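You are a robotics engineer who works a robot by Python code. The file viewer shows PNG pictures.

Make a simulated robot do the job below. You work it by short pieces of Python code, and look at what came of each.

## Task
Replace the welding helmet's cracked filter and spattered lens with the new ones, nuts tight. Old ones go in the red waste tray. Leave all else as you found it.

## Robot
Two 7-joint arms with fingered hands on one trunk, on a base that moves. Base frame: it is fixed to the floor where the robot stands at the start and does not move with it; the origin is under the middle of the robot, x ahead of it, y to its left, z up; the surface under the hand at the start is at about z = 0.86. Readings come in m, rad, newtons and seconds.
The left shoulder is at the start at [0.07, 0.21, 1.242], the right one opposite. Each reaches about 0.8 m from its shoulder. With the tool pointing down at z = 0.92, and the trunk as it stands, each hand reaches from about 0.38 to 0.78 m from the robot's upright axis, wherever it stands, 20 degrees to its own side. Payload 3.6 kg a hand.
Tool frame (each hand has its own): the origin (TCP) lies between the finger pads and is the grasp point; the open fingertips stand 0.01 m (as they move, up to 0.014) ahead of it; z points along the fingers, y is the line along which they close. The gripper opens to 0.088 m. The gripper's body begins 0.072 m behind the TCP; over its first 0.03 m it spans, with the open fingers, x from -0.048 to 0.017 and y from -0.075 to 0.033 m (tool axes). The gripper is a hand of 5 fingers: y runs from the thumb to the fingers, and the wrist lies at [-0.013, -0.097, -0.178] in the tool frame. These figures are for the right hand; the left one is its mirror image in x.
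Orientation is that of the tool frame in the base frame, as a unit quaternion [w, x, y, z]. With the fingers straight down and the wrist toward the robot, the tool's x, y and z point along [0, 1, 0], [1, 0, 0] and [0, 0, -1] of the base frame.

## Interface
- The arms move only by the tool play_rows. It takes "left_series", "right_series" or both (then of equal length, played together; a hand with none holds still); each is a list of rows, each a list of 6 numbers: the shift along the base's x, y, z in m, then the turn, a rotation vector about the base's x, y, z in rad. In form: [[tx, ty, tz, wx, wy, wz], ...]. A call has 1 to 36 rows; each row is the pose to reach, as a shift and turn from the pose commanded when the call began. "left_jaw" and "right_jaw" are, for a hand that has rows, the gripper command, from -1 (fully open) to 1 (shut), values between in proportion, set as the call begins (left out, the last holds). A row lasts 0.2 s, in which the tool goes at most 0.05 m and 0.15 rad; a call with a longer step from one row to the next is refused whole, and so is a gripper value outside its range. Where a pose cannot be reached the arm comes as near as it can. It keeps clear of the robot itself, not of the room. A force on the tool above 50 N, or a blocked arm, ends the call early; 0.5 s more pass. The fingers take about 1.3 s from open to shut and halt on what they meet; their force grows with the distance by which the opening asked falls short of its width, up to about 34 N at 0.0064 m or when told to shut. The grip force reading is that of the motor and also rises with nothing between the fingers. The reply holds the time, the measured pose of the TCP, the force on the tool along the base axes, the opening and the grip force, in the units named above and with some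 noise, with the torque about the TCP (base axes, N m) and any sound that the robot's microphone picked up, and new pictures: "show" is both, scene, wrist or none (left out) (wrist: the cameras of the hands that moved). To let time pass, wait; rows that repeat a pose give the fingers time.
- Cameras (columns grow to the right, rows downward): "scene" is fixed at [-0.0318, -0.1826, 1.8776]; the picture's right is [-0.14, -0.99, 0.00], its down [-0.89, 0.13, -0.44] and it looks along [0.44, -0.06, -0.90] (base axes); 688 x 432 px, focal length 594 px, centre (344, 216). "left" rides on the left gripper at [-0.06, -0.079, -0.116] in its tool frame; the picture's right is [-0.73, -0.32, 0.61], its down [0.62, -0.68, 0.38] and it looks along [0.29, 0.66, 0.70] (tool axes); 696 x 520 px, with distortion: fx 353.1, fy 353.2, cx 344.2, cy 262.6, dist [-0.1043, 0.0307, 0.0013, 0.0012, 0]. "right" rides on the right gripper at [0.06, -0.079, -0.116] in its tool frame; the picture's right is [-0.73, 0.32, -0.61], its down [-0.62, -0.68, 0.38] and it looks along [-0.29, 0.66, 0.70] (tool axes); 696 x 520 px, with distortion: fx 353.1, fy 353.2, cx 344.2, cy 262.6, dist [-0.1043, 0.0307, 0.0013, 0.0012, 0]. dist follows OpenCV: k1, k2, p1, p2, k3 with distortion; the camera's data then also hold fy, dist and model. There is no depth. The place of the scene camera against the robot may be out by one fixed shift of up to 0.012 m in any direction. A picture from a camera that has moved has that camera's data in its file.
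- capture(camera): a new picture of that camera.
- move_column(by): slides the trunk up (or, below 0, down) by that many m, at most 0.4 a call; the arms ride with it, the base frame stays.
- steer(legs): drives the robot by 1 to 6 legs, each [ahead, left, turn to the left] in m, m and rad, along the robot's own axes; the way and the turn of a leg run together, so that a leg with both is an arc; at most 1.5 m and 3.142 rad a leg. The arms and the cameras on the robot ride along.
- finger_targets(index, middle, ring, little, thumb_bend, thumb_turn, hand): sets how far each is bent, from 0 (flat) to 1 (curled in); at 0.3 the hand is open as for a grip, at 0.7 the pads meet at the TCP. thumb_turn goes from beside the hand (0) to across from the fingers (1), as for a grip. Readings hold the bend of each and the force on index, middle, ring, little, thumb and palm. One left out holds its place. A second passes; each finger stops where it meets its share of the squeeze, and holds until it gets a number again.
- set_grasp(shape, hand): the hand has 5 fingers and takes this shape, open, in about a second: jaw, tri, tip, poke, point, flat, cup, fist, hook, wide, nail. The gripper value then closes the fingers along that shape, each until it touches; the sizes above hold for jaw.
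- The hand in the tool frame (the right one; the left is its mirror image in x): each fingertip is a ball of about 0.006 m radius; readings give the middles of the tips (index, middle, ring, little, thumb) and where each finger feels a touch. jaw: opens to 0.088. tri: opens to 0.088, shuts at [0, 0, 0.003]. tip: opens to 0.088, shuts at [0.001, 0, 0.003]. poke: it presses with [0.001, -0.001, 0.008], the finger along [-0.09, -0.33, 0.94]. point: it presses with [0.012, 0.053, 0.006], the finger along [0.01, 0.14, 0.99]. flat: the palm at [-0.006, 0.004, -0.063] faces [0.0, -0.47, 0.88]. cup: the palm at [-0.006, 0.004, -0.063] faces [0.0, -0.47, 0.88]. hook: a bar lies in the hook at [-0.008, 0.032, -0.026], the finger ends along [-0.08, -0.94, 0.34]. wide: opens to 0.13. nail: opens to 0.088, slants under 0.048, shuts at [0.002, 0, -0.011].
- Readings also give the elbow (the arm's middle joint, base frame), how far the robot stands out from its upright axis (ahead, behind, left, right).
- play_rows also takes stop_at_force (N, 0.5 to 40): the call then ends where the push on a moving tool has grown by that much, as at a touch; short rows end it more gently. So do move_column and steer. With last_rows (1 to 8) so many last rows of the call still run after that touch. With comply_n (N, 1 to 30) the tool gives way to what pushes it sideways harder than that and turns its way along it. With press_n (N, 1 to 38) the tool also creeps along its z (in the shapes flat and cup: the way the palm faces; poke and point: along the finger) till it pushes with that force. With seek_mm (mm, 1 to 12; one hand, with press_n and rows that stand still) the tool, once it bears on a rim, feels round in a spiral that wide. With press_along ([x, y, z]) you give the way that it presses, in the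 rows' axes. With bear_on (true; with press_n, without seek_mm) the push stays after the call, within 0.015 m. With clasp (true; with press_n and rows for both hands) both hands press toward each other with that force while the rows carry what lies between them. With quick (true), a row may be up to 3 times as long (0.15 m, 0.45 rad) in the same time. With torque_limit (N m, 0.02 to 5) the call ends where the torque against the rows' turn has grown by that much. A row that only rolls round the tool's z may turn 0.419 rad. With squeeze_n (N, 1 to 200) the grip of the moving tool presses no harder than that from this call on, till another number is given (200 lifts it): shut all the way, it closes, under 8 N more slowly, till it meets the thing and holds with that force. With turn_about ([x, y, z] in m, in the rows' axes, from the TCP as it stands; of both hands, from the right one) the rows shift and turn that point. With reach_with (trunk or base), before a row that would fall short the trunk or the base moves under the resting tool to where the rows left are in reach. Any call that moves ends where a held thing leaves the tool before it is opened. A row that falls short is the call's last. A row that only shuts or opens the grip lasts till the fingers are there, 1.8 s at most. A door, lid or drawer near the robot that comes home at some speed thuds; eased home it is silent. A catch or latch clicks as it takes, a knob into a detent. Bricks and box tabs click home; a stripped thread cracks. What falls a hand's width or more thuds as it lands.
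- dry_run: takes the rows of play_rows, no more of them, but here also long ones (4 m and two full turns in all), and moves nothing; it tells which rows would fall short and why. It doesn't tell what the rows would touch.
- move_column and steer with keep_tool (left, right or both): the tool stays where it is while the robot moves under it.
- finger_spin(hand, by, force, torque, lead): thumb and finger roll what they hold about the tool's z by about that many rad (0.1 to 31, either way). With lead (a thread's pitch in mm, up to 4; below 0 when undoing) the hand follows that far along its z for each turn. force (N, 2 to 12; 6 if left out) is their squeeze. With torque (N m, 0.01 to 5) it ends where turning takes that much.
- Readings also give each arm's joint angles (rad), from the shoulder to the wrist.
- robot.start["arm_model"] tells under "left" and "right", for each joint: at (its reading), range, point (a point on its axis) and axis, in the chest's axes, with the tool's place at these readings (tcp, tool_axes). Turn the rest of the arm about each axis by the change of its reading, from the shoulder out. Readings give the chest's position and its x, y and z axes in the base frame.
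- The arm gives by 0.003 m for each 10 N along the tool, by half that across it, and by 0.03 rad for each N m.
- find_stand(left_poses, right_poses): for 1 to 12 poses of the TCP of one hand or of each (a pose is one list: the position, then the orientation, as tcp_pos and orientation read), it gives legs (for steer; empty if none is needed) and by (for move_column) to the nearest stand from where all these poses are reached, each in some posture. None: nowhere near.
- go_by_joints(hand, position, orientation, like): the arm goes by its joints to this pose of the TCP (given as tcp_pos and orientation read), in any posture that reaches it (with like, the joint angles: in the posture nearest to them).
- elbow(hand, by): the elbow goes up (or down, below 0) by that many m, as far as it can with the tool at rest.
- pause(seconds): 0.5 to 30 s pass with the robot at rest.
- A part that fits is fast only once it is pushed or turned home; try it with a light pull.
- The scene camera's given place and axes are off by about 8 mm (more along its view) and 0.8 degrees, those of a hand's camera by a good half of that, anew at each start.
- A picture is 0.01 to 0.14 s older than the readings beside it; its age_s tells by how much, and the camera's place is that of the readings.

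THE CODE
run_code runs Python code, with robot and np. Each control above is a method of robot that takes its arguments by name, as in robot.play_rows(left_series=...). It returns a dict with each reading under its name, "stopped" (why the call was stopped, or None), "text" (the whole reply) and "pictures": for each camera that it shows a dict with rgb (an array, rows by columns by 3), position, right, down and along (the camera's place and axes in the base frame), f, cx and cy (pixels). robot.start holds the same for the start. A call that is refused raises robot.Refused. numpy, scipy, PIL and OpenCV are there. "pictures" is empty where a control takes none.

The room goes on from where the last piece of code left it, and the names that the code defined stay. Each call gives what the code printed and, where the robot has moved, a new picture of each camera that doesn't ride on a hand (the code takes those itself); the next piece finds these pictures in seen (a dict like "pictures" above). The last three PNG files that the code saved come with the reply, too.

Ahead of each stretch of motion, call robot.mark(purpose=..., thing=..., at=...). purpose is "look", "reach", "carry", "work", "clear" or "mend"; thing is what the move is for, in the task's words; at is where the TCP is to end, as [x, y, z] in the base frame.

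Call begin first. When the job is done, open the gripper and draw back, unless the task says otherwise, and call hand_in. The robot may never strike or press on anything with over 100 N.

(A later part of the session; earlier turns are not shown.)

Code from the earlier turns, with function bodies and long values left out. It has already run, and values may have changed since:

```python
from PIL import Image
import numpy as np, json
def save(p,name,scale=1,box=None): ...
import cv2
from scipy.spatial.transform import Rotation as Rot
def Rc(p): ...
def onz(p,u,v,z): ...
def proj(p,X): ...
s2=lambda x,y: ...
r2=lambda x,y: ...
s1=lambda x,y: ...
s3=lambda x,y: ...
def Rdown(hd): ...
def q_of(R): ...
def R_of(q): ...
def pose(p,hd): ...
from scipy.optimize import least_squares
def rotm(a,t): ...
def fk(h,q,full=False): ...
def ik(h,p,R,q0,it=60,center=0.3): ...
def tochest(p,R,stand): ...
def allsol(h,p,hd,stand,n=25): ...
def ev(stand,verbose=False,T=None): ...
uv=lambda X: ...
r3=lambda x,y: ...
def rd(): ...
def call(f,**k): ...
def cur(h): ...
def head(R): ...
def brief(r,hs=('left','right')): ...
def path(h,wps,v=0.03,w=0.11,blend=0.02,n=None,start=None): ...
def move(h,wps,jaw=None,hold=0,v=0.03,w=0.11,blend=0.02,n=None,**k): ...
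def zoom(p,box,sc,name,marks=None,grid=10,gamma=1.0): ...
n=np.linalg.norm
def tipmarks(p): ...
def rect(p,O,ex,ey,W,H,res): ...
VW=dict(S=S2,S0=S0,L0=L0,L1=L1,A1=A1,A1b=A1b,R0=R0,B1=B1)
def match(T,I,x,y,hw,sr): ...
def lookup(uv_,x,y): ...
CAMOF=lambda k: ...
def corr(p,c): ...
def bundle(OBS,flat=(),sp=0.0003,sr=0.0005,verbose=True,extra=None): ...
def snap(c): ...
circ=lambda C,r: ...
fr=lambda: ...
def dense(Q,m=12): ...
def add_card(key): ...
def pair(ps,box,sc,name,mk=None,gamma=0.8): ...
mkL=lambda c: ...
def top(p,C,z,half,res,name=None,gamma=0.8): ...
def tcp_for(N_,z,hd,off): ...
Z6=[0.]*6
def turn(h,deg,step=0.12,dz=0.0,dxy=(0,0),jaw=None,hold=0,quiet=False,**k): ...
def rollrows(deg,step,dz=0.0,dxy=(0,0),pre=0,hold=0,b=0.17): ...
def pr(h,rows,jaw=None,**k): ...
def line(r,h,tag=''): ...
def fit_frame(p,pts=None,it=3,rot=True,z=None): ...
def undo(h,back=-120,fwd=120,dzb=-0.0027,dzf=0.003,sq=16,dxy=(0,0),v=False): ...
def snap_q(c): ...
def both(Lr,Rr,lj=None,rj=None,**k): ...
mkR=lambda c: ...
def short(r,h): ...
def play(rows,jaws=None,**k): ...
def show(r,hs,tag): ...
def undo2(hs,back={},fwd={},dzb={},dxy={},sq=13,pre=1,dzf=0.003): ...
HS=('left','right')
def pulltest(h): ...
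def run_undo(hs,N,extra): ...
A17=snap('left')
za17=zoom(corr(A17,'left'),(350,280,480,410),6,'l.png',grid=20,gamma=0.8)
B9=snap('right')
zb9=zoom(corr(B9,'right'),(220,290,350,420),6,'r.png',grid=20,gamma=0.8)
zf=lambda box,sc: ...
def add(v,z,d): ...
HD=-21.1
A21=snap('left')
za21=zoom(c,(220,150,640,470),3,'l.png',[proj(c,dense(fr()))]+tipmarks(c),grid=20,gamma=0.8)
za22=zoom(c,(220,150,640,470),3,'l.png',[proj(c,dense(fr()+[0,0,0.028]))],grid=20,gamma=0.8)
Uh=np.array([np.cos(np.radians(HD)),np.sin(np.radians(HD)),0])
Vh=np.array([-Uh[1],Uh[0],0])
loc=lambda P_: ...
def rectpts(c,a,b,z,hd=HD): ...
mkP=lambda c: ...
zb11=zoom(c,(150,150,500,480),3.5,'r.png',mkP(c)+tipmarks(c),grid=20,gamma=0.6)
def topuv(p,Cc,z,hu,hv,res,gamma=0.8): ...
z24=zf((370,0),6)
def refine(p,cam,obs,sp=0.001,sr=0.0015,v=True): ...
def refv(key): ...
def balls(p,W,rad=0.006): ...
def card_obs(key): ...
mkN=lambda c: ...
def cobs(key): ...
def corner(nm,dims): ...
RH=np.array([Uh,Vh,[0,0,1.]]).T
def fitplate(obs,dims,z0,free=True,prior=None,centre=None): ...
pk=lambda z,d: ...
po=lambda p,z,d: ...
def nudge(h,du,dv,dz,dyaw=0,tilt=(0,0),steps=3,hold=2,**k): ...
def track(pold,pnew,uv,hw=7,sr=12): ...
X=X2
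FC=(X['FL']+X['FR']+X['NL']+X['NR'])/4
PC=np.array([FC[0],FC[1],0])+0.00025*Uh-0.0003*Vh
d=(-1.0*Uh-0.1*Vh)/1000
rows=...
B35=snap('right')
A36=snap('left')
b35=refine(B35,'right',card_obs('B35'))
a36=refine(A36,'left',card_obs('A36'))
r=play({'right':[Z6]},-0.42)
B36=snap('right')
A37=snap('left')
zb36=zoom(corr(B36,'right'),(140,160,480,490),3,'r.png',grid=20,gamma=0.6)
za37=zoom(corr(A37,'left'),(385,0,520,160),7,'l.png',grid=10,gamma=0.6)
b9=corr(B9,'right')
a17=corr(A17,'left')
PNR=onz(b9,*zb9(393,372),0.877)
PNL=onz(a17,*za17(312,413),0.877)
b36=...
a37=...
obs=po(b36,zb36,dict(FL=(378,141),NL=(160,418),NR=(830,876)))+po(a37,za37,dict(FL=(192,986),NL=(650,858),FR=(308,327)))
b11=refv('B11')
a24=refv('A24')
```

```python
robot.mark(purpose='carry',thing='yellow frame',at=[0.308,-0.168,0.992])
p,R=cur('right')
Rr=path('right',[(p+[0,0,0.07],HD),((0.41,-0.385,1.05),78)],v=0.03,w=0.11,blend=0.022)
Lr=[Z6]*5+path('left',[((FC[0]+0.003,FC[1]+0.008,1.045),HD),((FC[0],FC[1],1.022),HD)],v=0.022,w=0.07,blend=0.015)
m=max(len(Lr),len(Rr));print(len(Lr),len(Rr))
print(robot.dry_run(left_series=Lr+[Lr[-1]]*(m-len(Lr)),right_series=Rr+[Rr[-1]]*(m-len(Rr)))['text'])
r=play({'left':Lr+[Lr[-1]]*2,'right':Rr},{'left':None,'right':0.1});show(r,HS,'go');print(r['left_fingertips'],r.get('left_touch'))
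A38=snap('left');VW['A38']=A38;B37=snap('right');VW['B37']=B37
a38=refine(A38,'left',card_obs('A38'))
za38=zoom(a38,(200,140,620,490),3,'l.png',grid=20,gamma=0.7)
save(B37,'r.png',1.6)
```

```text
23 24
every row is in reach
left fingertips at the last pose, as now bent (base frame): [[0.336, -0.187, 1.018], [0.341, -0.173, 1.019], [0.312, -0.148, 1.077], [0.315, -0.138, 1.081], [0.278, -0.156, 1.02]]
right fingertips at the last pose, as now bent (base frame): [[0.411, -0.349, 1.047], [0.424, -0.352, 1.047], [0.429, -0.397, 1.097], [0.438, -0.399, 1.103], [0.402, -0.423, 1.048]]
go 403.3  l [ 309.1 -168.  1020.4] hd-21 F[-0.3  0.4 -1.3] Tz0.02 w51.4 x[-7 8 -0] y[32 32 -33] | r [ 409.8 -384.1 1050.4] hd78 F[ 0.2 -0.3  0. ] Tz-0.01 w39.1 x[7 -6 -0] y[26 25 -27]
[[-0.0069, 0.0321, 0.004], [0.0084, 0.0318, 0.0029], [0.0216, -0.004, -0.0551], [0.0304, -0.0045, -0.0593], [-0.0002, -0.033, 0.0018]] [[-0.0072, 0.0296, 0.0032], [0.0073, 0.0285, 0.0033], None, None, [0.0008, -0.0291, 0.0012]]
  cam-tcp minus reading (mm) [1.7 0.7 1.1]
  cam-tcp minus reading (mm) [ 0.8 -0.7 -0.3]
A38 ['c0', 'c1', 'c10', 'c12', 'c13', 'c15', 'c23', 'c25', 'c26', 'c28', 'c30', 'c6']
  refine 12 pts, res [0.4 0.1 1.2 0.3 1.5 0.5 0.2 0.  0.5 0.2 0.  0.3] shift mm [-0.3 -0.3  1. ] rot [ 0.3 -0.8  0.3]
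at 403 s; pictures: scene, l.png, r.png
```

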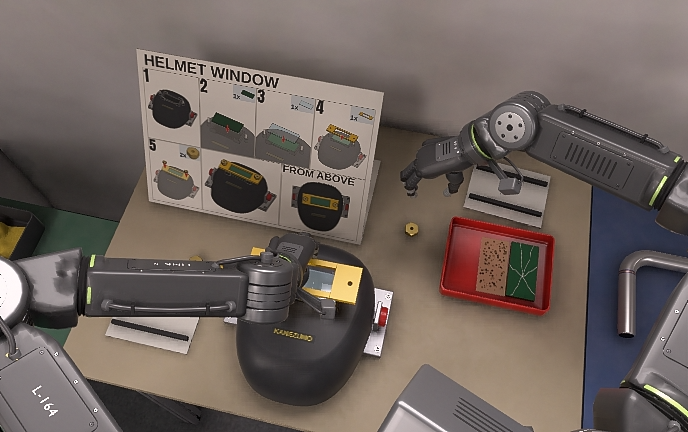

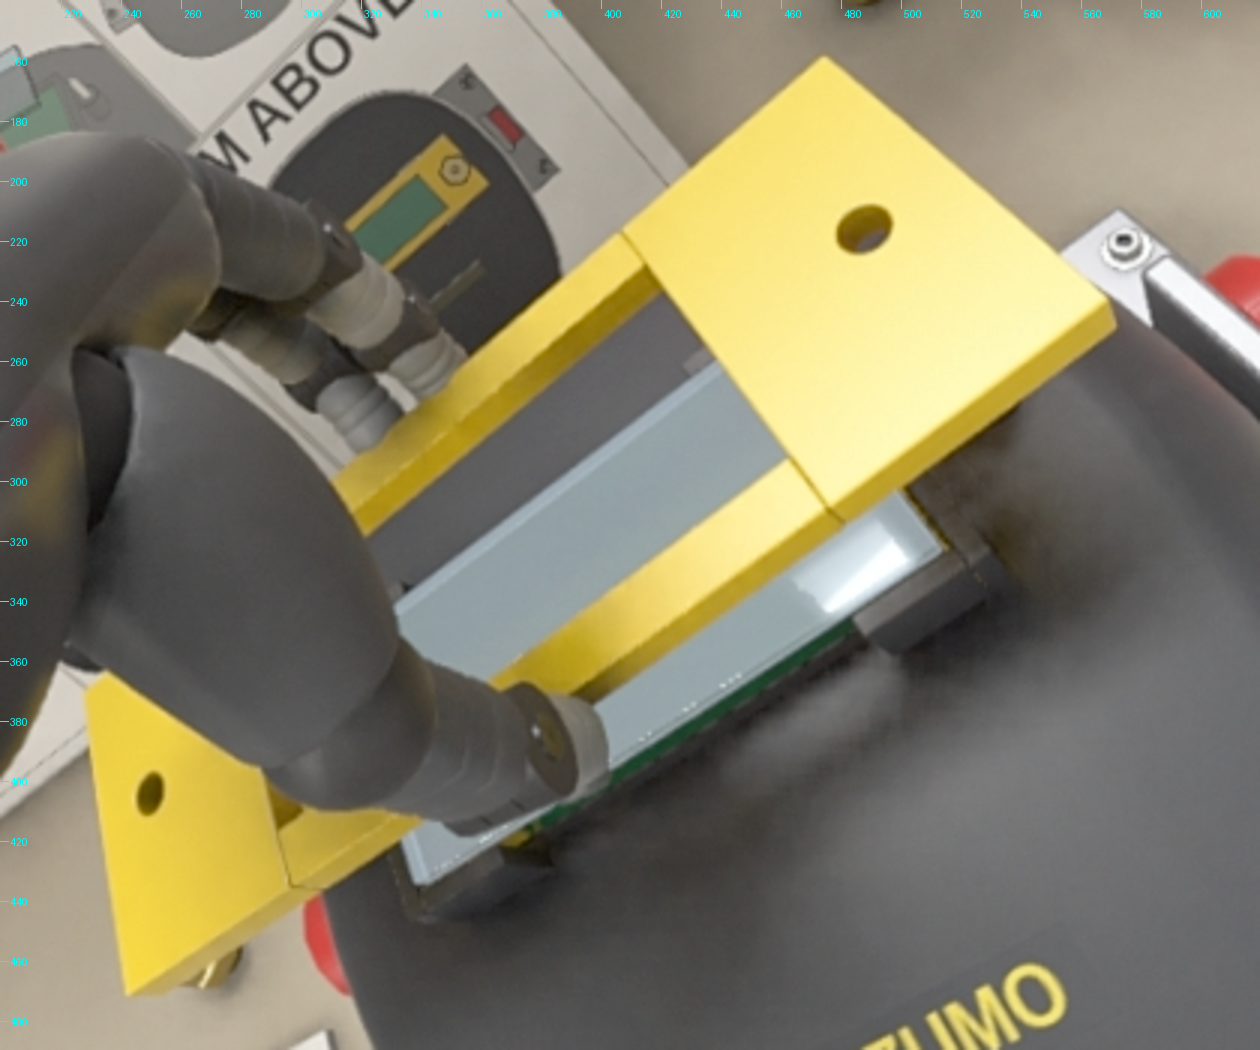

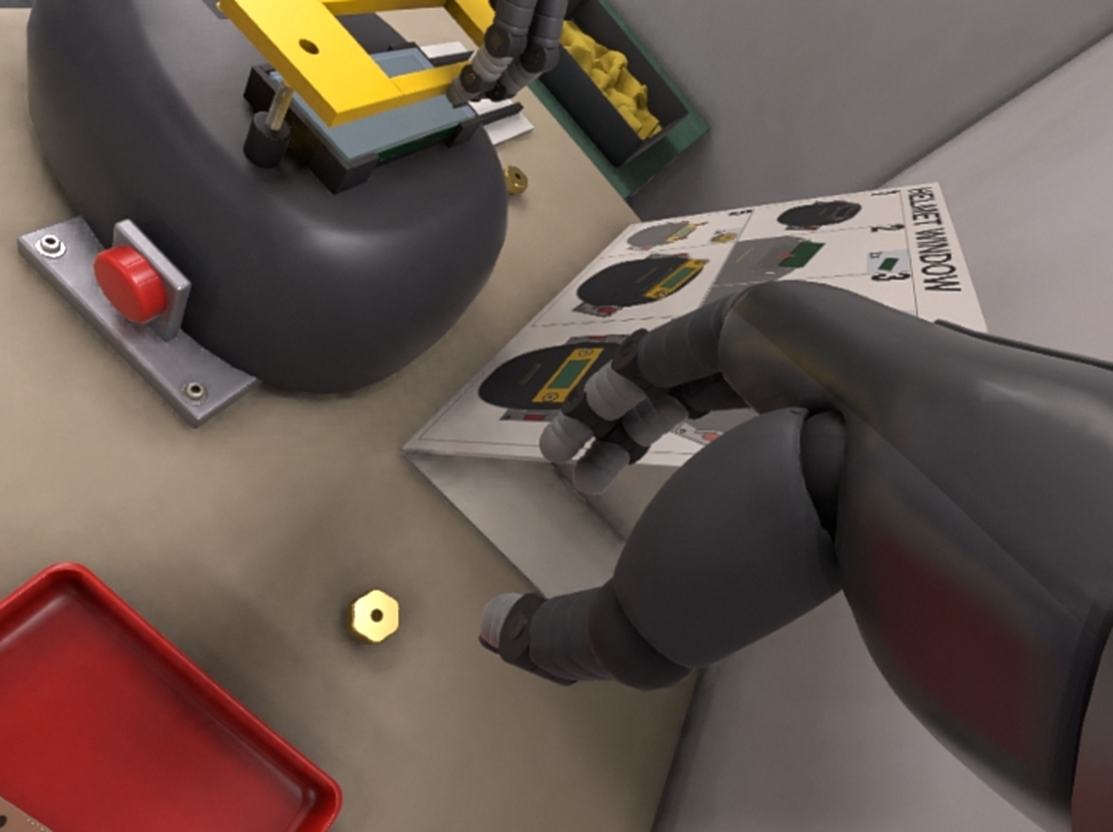

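```python
zb37=zoom(corr(B37,'right'),(125,0,330,130),6,'r.png',grid=10,gamma=0.6)
za38b=zoom(a38,(440,290,550,380),9,'l.png',grid=10,gamma=0.45)
za38c=zoom(a38,(310,400,400,460),10,'a.png',grid=10,gamma=0.45)
```

```text
at 403 s; pictures: r.png, l.png, a.png
```

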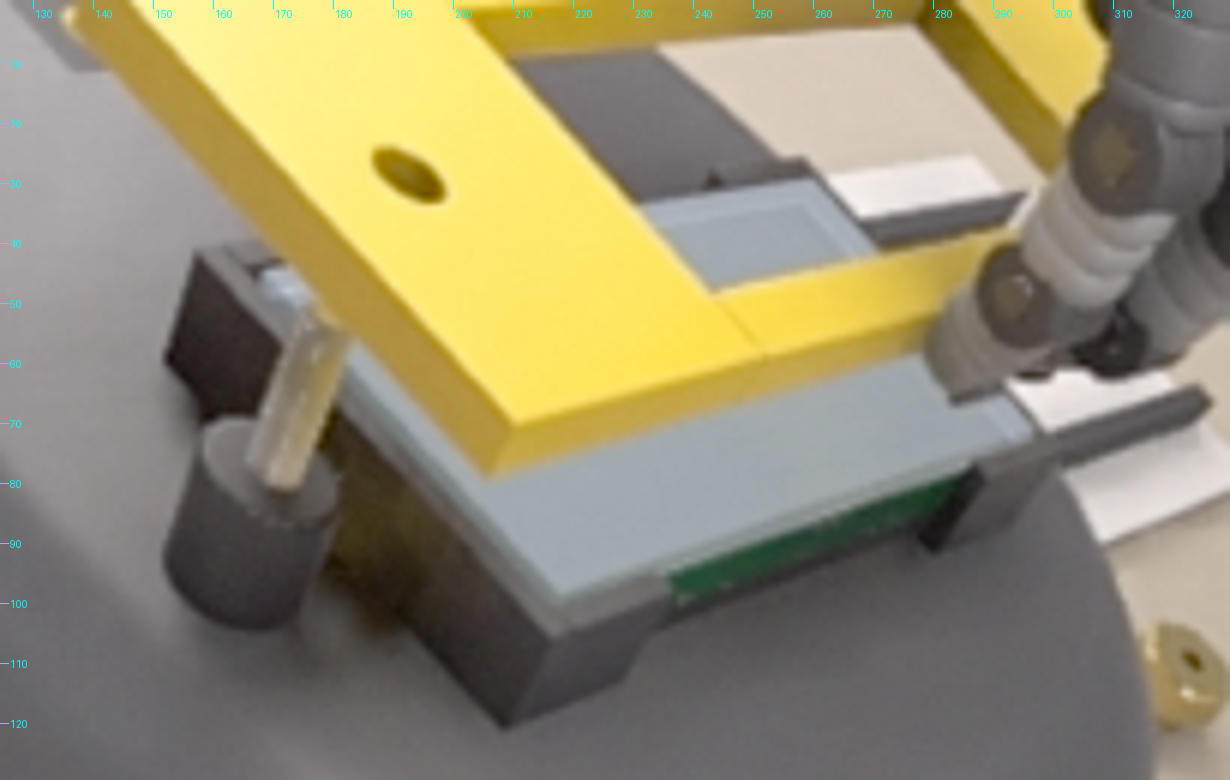

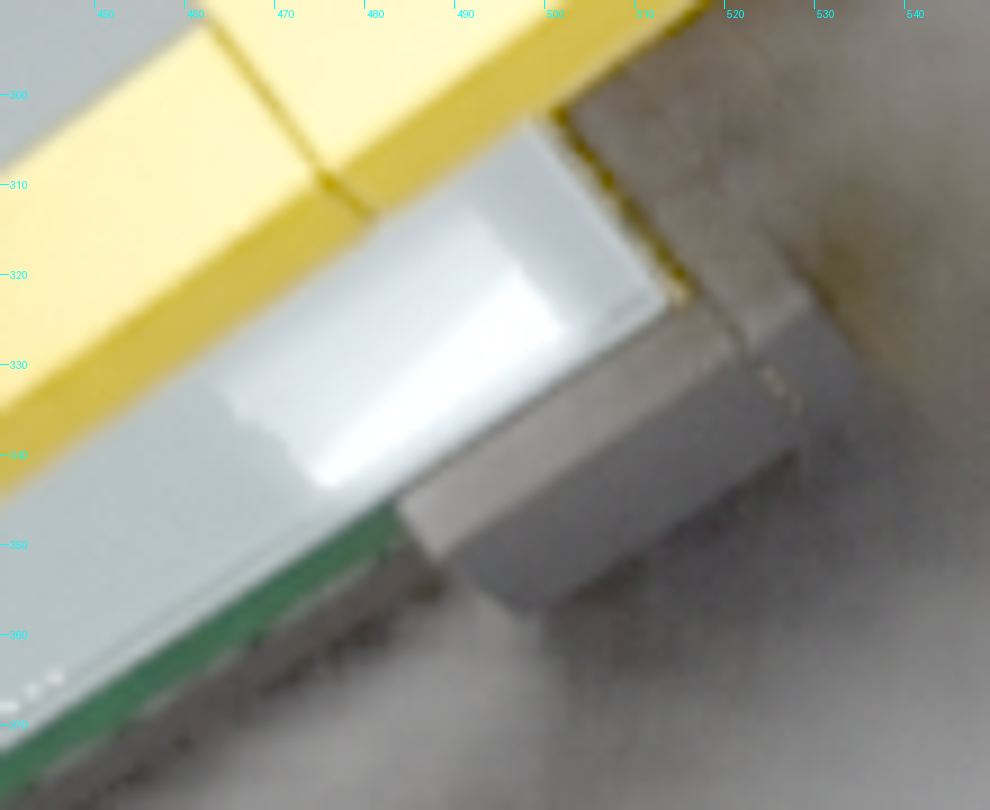

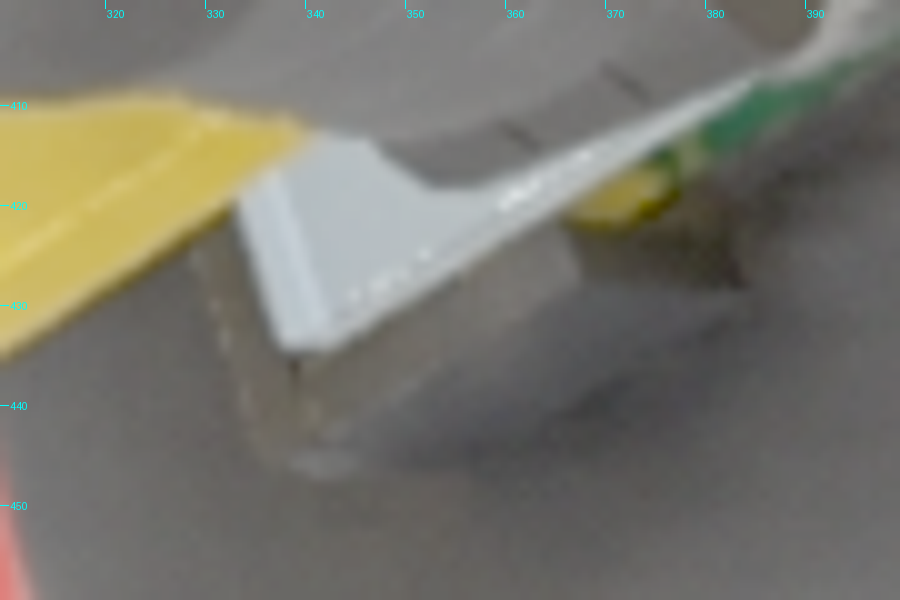

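```python
X['pFR']=X['pFL']+X['pNR']-X['pNL']
a38=refine(A38,'left',cobs('A38')+(pk(za38b,dict(pNR=(813,300),eNR=(436,562)))+pk(za38c,dict(pNL=(262,458),eNL=(580,285))))*3)
b37=refine(B37,'right',card_obs('B37')+pk(zb37,dict(pNR=(197,255),pFR=(557,636),pNL=(805,158)))*3)
FM=dict(FL=(29,87.8,0),FR=(29,-87.8,0),NL=(-29,87.8,0),NR=(-29,-87.8,0),hL=(0,74,0),hR=(0,-74,0),wFR=(20,-47.9,0),wNR=(-20,-47.9,0),sFR=(29,-47.9,0),sNR=(-29,-47.9,0),sNL=(-29,47.9,0),wNL=(-20,47.9,0),FRb=(29,-87.8,-8),NRb=(-29,-87.8,-8))
def fitframe(obs,z0):
    def pts(x,nm): return PC+RH@(x[:3]+Rot.from_rotvec(x[3:6]).apply(np.array(FM[nm])/1000))
    f=lambda x:np.concatenate([(proj(p,pts(x,nm))[0]-q)/0.4 for p,nm,q in obs])
    s=least_squares(f,np.r_[0,0,z0,np.zeros(3)],x_scale=0.001,loss='soft_l1',f_scale=2);x=s.x
    sd=np.sqrt(np.diag(np.linalg.inv(s.jac.T@s.jac)))
    print('frame u,v,ztop mm',(x[:3]*1000).round(2),'sd',(sd[:3]*1000).round(2),'rot u,v,z deg',np.degrees(x[3:6]).round(2),'sd',np.degrees(sd[3:6]).round(2))
    print('   res',[round(float(n(proj(p,pts(x,nm))[0]-q)),1) for p,nm,q in obs])
    for k,v in (('L',74),('R',-74)):
        h=x[:3]+Rot.from_rotvec(x[3:6]).apply(np.array([0,v,-8])/1000);print('   hole',k,'bottom off stud',(h*1000-[0,v,0]).round(2))
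    return x
oL=po(a38,za38,dict(FR=(825,55),hR=(864,228),NR=(1109,297),hL=(150,793),NL=(127,995),wFR=(644,260),wNR=(788,459),sFR=(622,230),sNR=(828,508),sNL=(291,884),wNL=(279,832)))
oR=po(b37,zb37,dict(hR=(409,175),FR=(516,425),FRb=(488,479),wFR=(715,293),sFR=(768,358)))
fitframe(oL,1.022);xF=fitframe(oL+oR,1.022)
a22=refv('A22');print('reference, just after lifting off:')
fitframe(po(a22,za22,dict(FR=(768,17),hR=(805,196),NR=(1051,268),hL=(94,757),NL=(70,958),wFR=(584,227),wNR=(728,428),sFR=(563,198),sNR=(767,479),sNL=(232,849),wNL=(221,794))),1.02)
```

```text
refine 24 pts, res [0.2 0.1 1.  0.6 1.8 0.3 0.5 0.2 0.5 0.3 0.2 0.2 0.4 0.9 1.4 0.4 0.4 0.9 1.4 0.4 0.4 0.9 1.4 0.4] shift mm [-1.  -0.6  0. ] rot [ 1.8 -3.1 -1.2]
B37 ['c1', 'c12', 'c13', 'c14', 'c15', 'c16', 'c17', 'c18', 'c19', 'c20', 'c27', 'c30', 'c32', 'c4', 'c6', 'c8']
  refine 25 pts, res [0.4 0.8 0.4 1.  0.8 0.3 0.3 0.4 0.6 0.5 0.4 0.2 0.2 0.3 0.4 0.2 0.4 0.7 0.4 0.4 0.7 0.4 0.4 0.7 0.4] shift mm [-1.1 -0.2 -0.4] rot [ 0.8  1.7 -1.6]
frame u,v,ztop mm [  -0.01    1.77 1022.36] sd [0.12 0.07 0.15] rot u,v,z deg [-0.56  0.96  0.82] sd [0.17 0.3  0.09]
   res [0.4, 0.1, 0.4, 0.5, 0.3, 1.6, 1.4, 0.5, 0.2, 0.5, 1.1]
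   hole L bottom off stud [  -1.21    1.68 1013.65]
   hole R bottom off stud [   0.93    1.7  1015.08]
frame u,v,ztop mm [  -0.06    1.77 1022.43] sd [0.07 0.06 0.1 ] rot u,v,z deg [-0.64  1.01  0.77] sd [0.1  0.24 0.06]
   res [0.4, 0.1, 0.5, 0.5, 0.3, 1.6, 1.3, 0.5, 0.3, 0.5, 1.1, 0.5, 0.5, 0.9, 0.6, 0.2]
   hole L bottom off stud [  -1.2     1.67 1013.6 ]
   hole R bottom off stud [   0.8     1.69 1015.25]
  refine 15 pts, res [0.4 0.2 0.3 0.  0.1 0.7 0.2 0.7 0.1 0.2 0.1 0.2 0.4 0.1 0.3] shift mm [0.9 0.4 0.3] rot [-0.8 -0.9  0.8]
reference, just after lifting off:
frame u,v,ztop mm [  -0.88    1.11 1020.79] sd [0.11 0.07 0.16] rot u,v,z deg [-0.95  0.63 -0.02] sd [0.16 0.31 0.09]
   res [0.6, 0.3, 0.4, 0.3, 0.3, 1.5, 1.1, 1.1, 0.2, 0.5, 0.8]
   hole L bottom off stud [  -0.95    0.97 1011.56]
   hole R bottom off stud [  -0.98    0.99 1014.02]
at 403 s; pictures: none, as the robot has not moved
```

```python
a21=refine(A21,'left',card_obs('A21')+pk(za21,dict(sR=(775,152)))*3)
fitframe(po(a21,za21,dict(FR=(767,21),hR=(807,196),NR=(1053,270),NL=(64,962),wFR=(586,229),wNR=(731,429),sFR=(564,199),sNR=(770,480),sNL=(231,851),wNL=(218,795))),0.992)
r=nudge('left',0.0,-1.5,-6.5,-0.8,tilt=(0.6,-0.6),steps=3)
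A39=snap('left');VW['A39']=A39;B38=snap('right');VW['B38']=B38
a39=refine(A39,'left',card_obs('A39'))
za39=zoom(a39,(200,140,620,490),3,'l.png',grid=20,gamma=0.55)
zb38=zoom(corr(B38,'right'),(125,0,330,130),6,'r.png',grid=10,gamma=0.6)
```

```text
A21 ['c0', 'c1', 'c10', 'c12', 'c15', 'c23', 'c25', 'c26', 'c28', 'c30', 'c6', 'c9']
  refine 15 pts, res [0.2 0.1 0.2 0.3 0.3 0.1 0.  0.3 0.2 0.1 0.5 0.4 0.1 0.1 0.1] shift mm [-0.2  0.2  1.3] rot [-2.3 -0.6 -1.4]
frame u,v,ztop mm [ -0.21  -0.34 992.48] sd [0.12 0.07 0.16] rot u,v,z deg [-0.07  0.29  0.36] sd [0.2  0.35 0.1 ]
   res [0.2, 0.4, 0.3, 0.6, 1.0, 1.3, 1.2, 0.4, 0.4, 0.5]
   hole L bottom off stud [ -0.72  -0.35 984.38]
   hole R bottom off stud [  0.22  -0.35 984.58]
nudge 404.4  l [ 307.9 -169.5 1016.5] hd-22 F[-0.  -0.3 -0.4] Tz0.01 w51.4 x[-7 8 -0] y[32 32 -33]
  cam-tcp minus reading (mm) [ 1.  -0.1  0.4]
  cam-tcp minus reading (mm) [ 0.9 -0.8 -0.4]
A39 ['c0', 'c1', 'c10', 'c12', 'c13', 'c15', 'c23', 'c25', 'c26', 'c28', 'c30', 'c6', 'c7']
  refine 13 pts, res [0.6 0.1 0.9 0.1 2.  0.2 0.1 0.3 0.4 1.  0.1 0.6 0.1] shift mm [0.7 0.9 0. ] rot [-0.3  0.6  0.1]
at 404 s; pictures: scene, l.png, r.png
```

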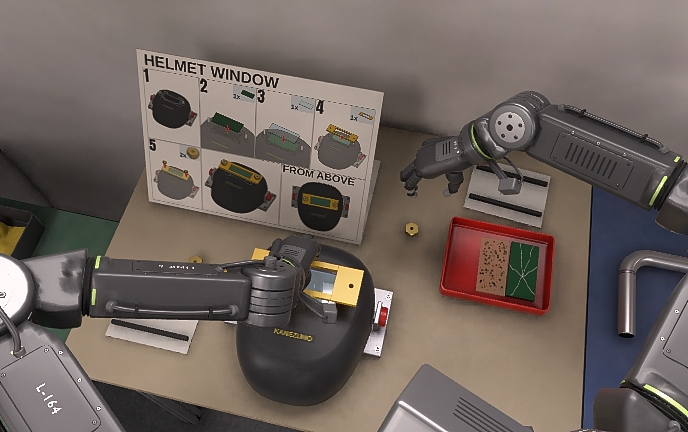

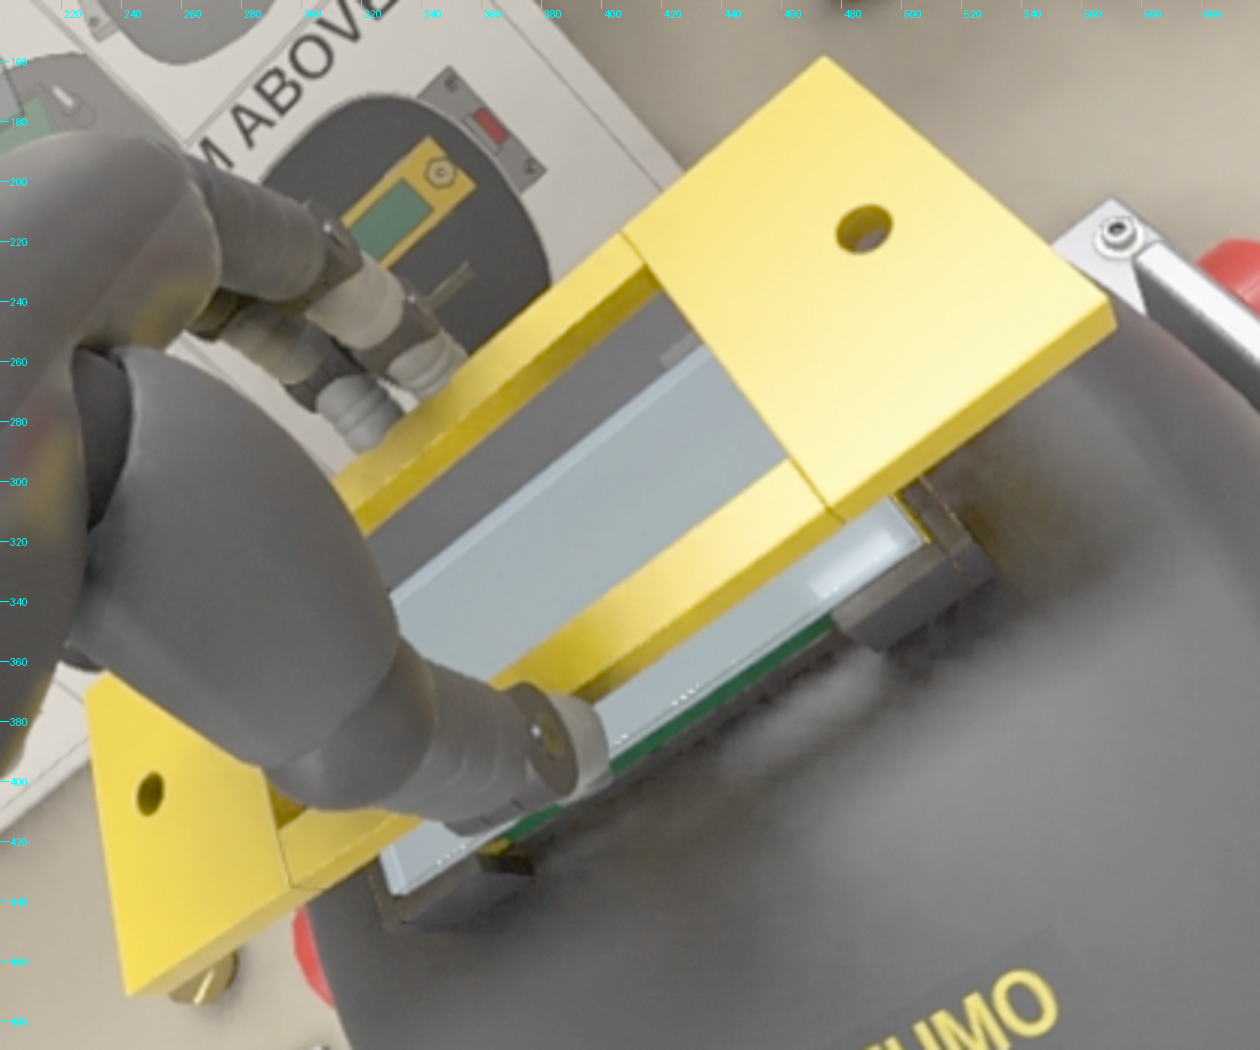

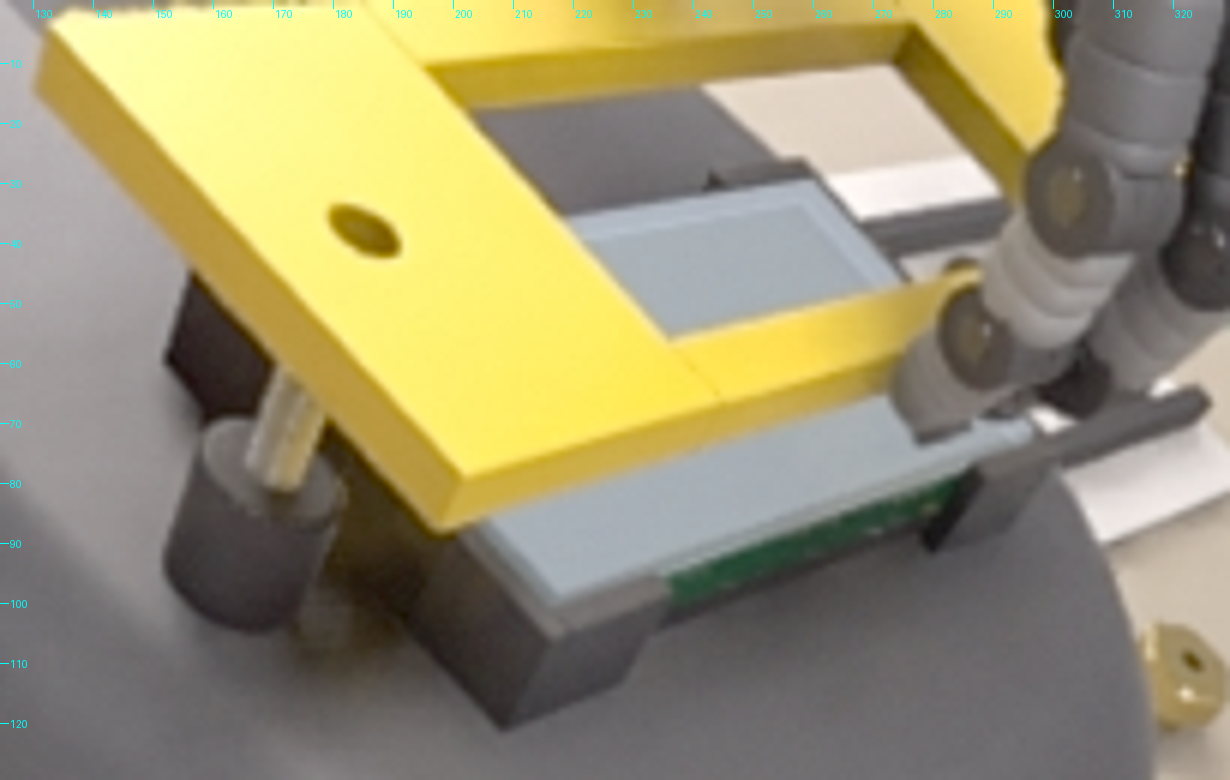

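```python
# carry the pocket points over from the previous picture by tracking
prev=pk(za38b,dict(pNR=(813,300),eNR=(436,562)))+pk(za38c,dict(pNL=(262,458),eNL=(580,285)))
man=pk(za39,dict(pNR=(975,541),eNR=(846,634),pNL=(388,928),eNL=(487,877)))
tr=[]
for (Xp,q),(_,qm) in zip(prev,man):
    g=lambda p:(255*(np.asarray(p['rgb']).astype(np.float32)/255)**0.5)
    T=cv2.getRectSubPix(g(A38),(13,13),(float(q[0]),float(q[1])))
    m=match(T,g(A39),int(round(qm[0])),int(round(qm[1])),6,4);print(np.round(qm,1),m)
    tr.append((Xp,m[:2] if m and m[2]>0.85 else qm))
a39=refine(A39,'left',cobs('A39')+tr*3)
b38=dict(b37);b38['rgb']=B38['rgb']
oL=po(a39,za39,dict(FR=(825,55),hR=(864,228),NR=(1109,297),hL=(150,793),NL=(127,995),wFR=(644,260),wNR=(788,459),sFR=(622,230),sNR=(828,508),sNL=(291,884),wNL=(279,832)))
oR=po(b38,zb38,dict(hR=(365,231),FR=(464,479),FRb=(437,535),wFR=(668,340),sFR=(722,402),NR=(50,32),NRb=(35,90),wNR=(426,69),wNL=(912,24)))
fitframe(oL,1.016);xF=fitframe(oL+oR,1.016)
```

```text
[524.5 319.8] (np.float64(523.8723315149546), np.float64(319.36411038041115), np.float32(0.9122038))
[481.5 350.8] (np.float64(481.51366356015205), np.float64(350.9212777838111), np.float32(0.9475286))
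[328.8 448.8] (np.float64(328.3109543323517), np.float64(448.7852670401335), np.float32(0.5899353))
[361.8 431.8] (np.float64(359.9135815575719), np.float64(430.75145660340786), np.float32(0.9363591))
  refine 25 pts, res [0.4 0.2 1.1 0.4 2.4 0.1 0.4 0.5 0.6 0.9 0.2 0.6 0.2 0.5 1.1 1.  0.5 0.5 1.1 1.  0.5 0.5 1.1 1.  0.5] shift mm [ 0.3  0.1 -1.4] rot [ 0.8 -2.8 -2.3]
frame u,v,ztop mm [   0.21   -0.16 1016.31] sd [0.12 0.07 0.15] rot u,v,z deg [0.12 0.2  0.02] sd [0.16 0.3  0.09]
   res [0.4, 0.1, 0.4, 0.5, 0.3, 1.6, 1.4, 0.5, 0.2, 0.5, 1.1]
   hole L bottom off stud [   0.16   -0.15 1008.46]
   hole R bottom off stud [   0.21   -0.15 1008.16]
frame u,v,ztop mm [   0.25   -0.23 1016.2 ] sd [0.07 0.06 0.09] rot u,v,z deg [0.26 0.11 0.04] sd [0.08 0.2  0.06]
   res [0.1, 0.4, 0.7, 0.5, 0.2, 1.8, 1.4, 0.3, 0.2, 0.5, 1.1, 0.7, 0.9, 0.9, 0.5, 0.8, 2.2, 0.3, 1.3, 1.0]
   hole L bottom off stud [   0.18   -0.2  1008.54]
   hole R bottom off stud [   0.29   -0.19 1007.86]
at 404 s; pictures: none, as the robot has not moved
```

```python
rows=[[0,0,-z,0,0,0] for z in (0.002,0.0035,0.005,0.007,0.010,0.014,0.018,0.021,0.023,0.0245,0.026,0.027,0.028)]
r=play({'left':rows},stop_at_force=3.5);show(r,('left',),'down');print(r['left_finger forces'],r['left_wrist_torque'])
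A40=snap('left');VW['A40']=A40;B39=snap('right');VW['B39']=B39
a40=refine(A40,'left',card_obs('A40'));print(loc(A40['tcpc']+a40['shift']))
za40=zoom(a40,(200,140,620,490),3,'l.png',[proj(a40,dense(fr()))],grid=20,gamma=0.55)
b39=dict(b37);b39['rgb']=B39['rgb']
zb39=zoom(b39,(105,0,330,140),5.5,'r.png',[proj(b39,dense(fr()))],grid=10,gamma=0.6)
```

```text
down 407.8 stopped in row 13 (left hand): the force on the tool changed by as much as was asked; the commanded pose now lies on the row's line, as far along as the tool got l [ 307.2 -170.5  991.5] hd-22 F[-0.2  0.1 -0.6] Tz0.01 w51.9 x[-7 8 -0] y[32 32 -33]
[5.3, 6.1, 0.1, 0.0, 11.6, 0.0] [-0.04, 0.02, 0.01]
  cam-tcp minus reading (mm) [ 2.2 -0.3 -1.7]
  cam-tcp minus reading (mm) [ 0.8 -0.8 -0.3]
A40 ['c0', 'c1', 'c10', 'c12', 'c15', 'c23', 'c25', 'c26', 'c28', 'c30', 'c6', 'c9']
  refine 12 pts, res [0.3 0.1 0.4 0.1 0.1 0.2 0.1 0.2 0.3 0.  0.5 0.5] shift mm [-0.4 -0.   1.7] rot [ 0.4 -0.3 -1.3]
[  1.7  -2.5 991.5]
at 408 s; pictures: scene, l.png, r.png
```

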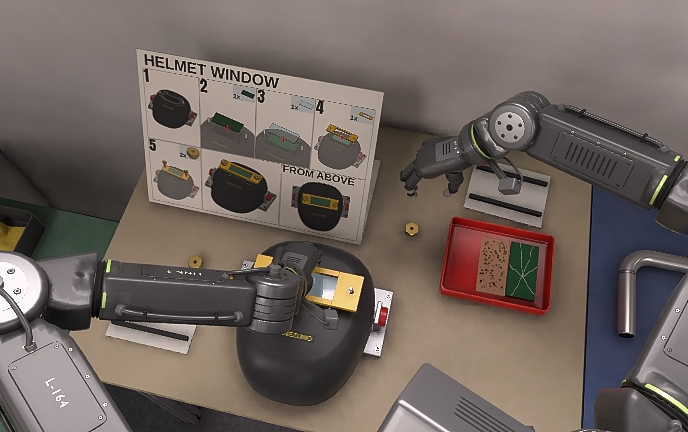

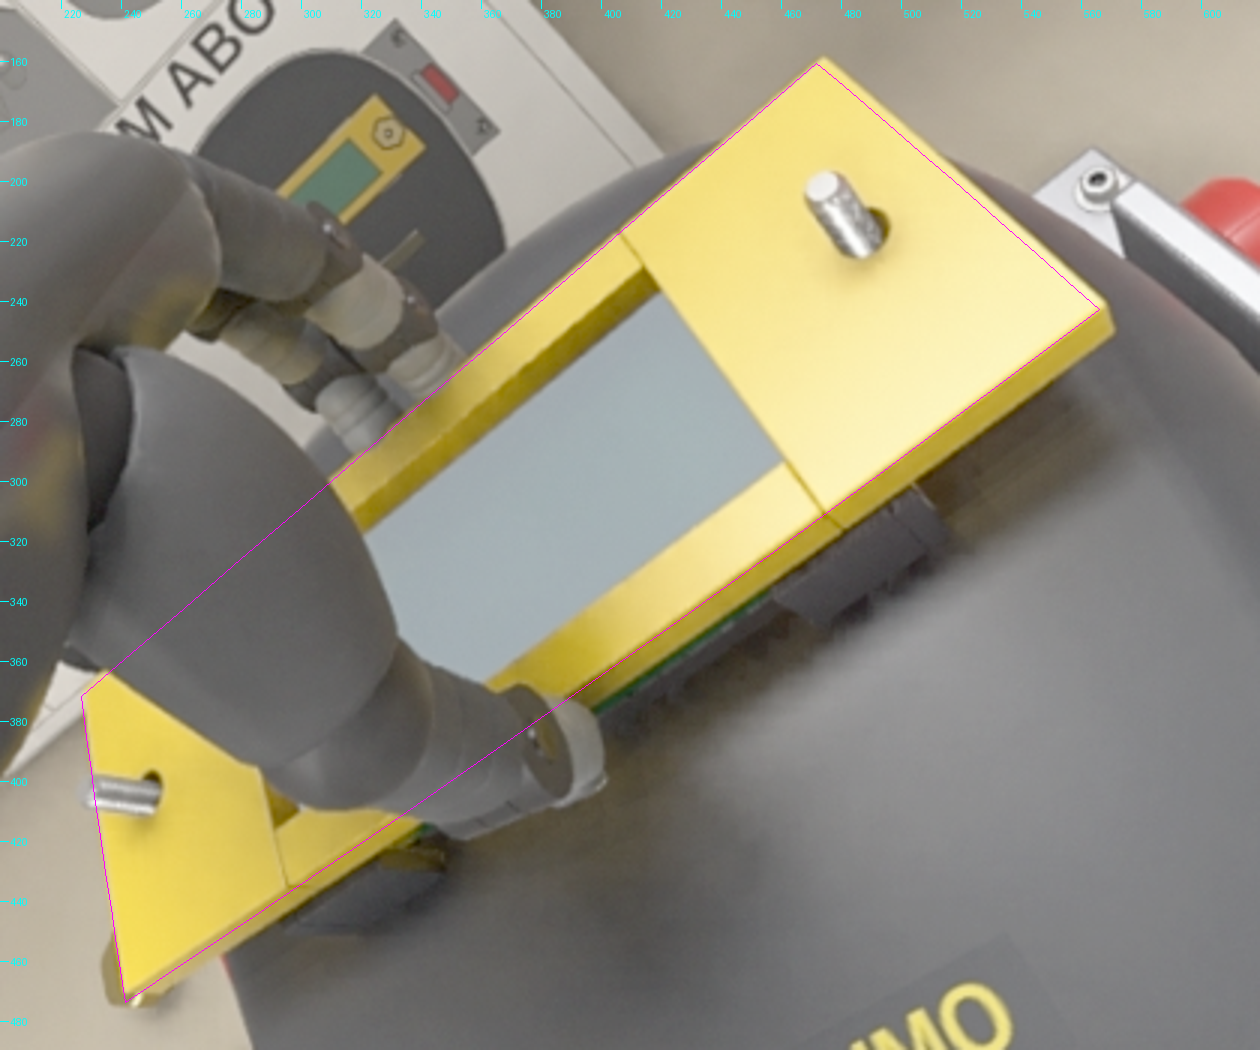

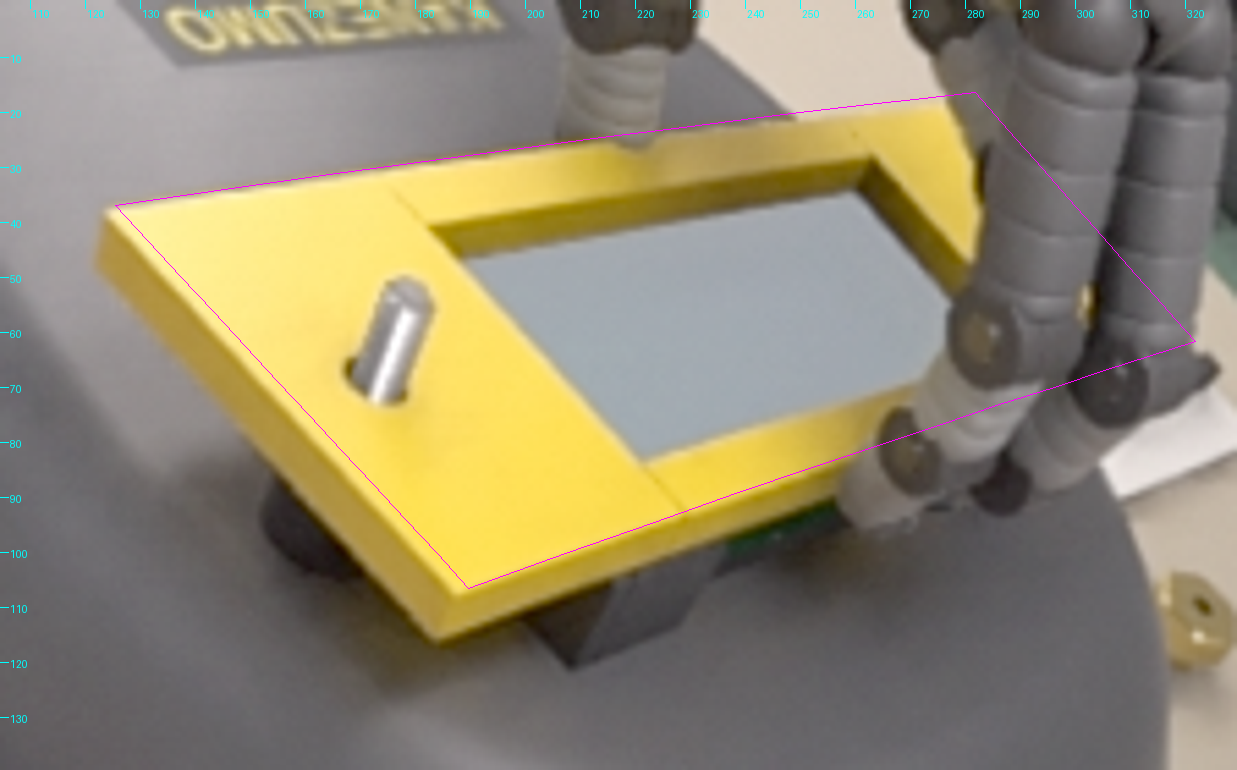

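```python
robot.mark(purpose='clear',thing='yellow frame',at=[0.308,-0.168,1.04])
r=play({'left':[Z6]},-0.62);show(r,('left',),'open')
robot.mark(purpose='reach',thing='both nuts',at=[0.4204,0.0285,0.876])
p,R=cur('left')
Lr=path('left',[(p+[0,0,0.055],HD),((PNL[0]-0.01,PNL[1]-0.005,1.04),-44),((PNL[0],PNL[1],0.96),-48),((PNL[0],PNL[1],0.90),-48)],v=0.032,w=0.11,blend=0.022)
Rr=path('right',[((PNR[0],PNR[1],0.96),81),((PNR[0],PNR[1],0.90),81)],n=len(Lr),blend=0.03)
print(len(Lr),robot.dry_run(left_series=Lr,right_series=Rr)['text'])
r=play({'left':Lr+[Lr[-1]],'right':Rr},{'left':None,'right':0.1});show(r,HS,'go')
A41=snap('left');VW['A41']=A41;B40=snap('right');VW['B40']=B40
a41,b40=corr(A41,'left'),corr(B40,'right')
Image.fromarray(np.hstack([top(a41,PNL,0.877,0.025,0.0001),top(b40,PNR,0.877,0.025,0.0001)])).save('a.png')
print(A41['tcpc'],B40['tcpc'])
```

```text
open 409.5  l [ 308.3 -171.1  991.1] hd-22 F[-0.1 -0.   0.2] Tz0.02 w71.6 x[-6 8 -0] y[40 42 -43]
17 every row is in reach
left fingertips at the last pose, as now bent (base frame): [[0.442, -0.005, 0.895], [0.454, 0.004, 0.896], [0.431, 0.048, 0.946], [0.438, 0.055, 0.952], [0.391, 0.062, 0.897]]
right fingertips at the last pose, as now bent (base frame): [[0.428, -0.349, 0.896], [0.442, -0.352, 0.895], [0.451, -0.385, 0.945], [0.459, -0.387, 0.951], [0.427, -0.403, 0.898]]
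go 414.1  l [420.3  29.8 898.7] hd-48 F[-0.6  1.5 -0.2] Tz-0.04 w71.9 x[-8 8 -0] y[42 42 -43] | r [ 430.2 -375.5  900.1] hd81 F[ 0.1  0.1 -1. ] Tz-0.01 w39.1 x[7 -6 -0] y[26 25 -27]
  cam-tcp minus reading (mm) [ 1.7 -1.9 -0.2]
  cam-tcp minus reading (mm) [ 0.3  1.4 -1. ]
[0.422  0.0279 0.8985] [ 0.4305 -0.3741  0.8991]
at 414 s; pictures: scene, a.png
```

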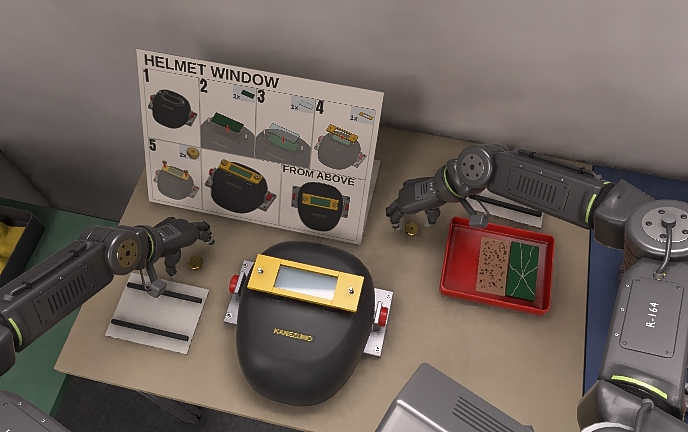

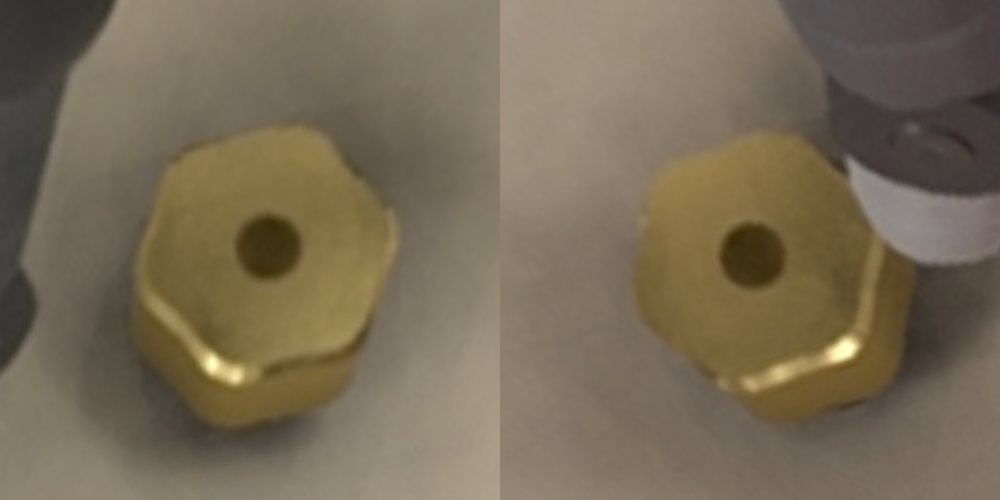

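```python
def down(dx,dy,dz,zs=(0.15,0.35,0.58,0.78,0.92,1.0)): return [[dx*min(1,s/0.5),dy*min(1,s/0.5),dz*s,0.,0.,0.] for s in zs]
r=play({'left':down(-0.0012,-0.0012,-0.0232)+[down(-0.0012,-0.0012,-0.0232)[-1]],'right':down(0.0002,-0.0011,-0.024)},{'left':0.15,'right':0.15});show(r,HS,'down')
A42=snap('left');B41=snap('right')
r=play({h:[Z6]*3 for h in HS},1,squeeze_n=12);show(r,HS,'grip')
for h in HS:print(r[h+'_fingertips'],r.get(h+'_touch'))
A43=snap('left');B42=snap('right')
pair([A42,A43],(300,260,410,390),6,'l.png');pair([B41,B42],(280,260,390,400),6,'r.png')
```

```text
down 416.0  l [420.5  28.8 875.6] hd-48 F[-0.2  0.1  0.2] Tz0.00 w37.1 x[-6 7 -0] y[25 25 -25] | r [ 431.2 -376.3  875.2] hd81 F[ 0.3 -1.  -0.7] Tz0.01 w38.1 x[8 -6 1] y[25 25 -26]
  cam-tcp minus reading (mm) [ 0.  -0.6 -0. ]
  cam-tcp minus reading (mm) [-1.1  2.5  1.2]
grip 417.9  l [420.5  28.8 875.4] hd-48 F[ 0.1  0.  -0.1] Tz0.02 w18.9 x[-7 8 1] y[14 16 -17] | r [ 431.3 -376.3  875.1] hd81 F[0.  0.  0.2] Tz0.04 w20.3 x[8 -8 0] y[15 12 -18]
[[-0.0074, 0.0142, 0.0027], [0.0082, 0.0156, 0.0035], [0.0209, -0.0058, -0.0523], [0.0297, -0.0072, -0.0568], [0.0008, -0.0167, 0.0012]] [[-0.0062, 0.0104, 0.0028], [0.0073, 0.0119, 0.0024], None, None, [0.0005, -0.0131, 0.0014]]
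[[0.0078, 0.0151, 0.0033], [-0.0078, 0.0119, 0.0029], [-0.0207, -0.0064, -0.0511], [-0.03, -0.0069, -0.0557], [0.0001, -0.018, 0.0026]] [[0.0072, 0.0108, 0.002], [-0.0064, 0.0101, 0.0033], None, None, [0.0003, -0.0136, 0.0019]]
  cam-tcp minus reading (mm) [ 0.  -0.6 -0.1]
  cam-tcp minus reading (mm) [-1.   2.4  1.2]
at 418 s; pictures: scene, l.png, r.png
```

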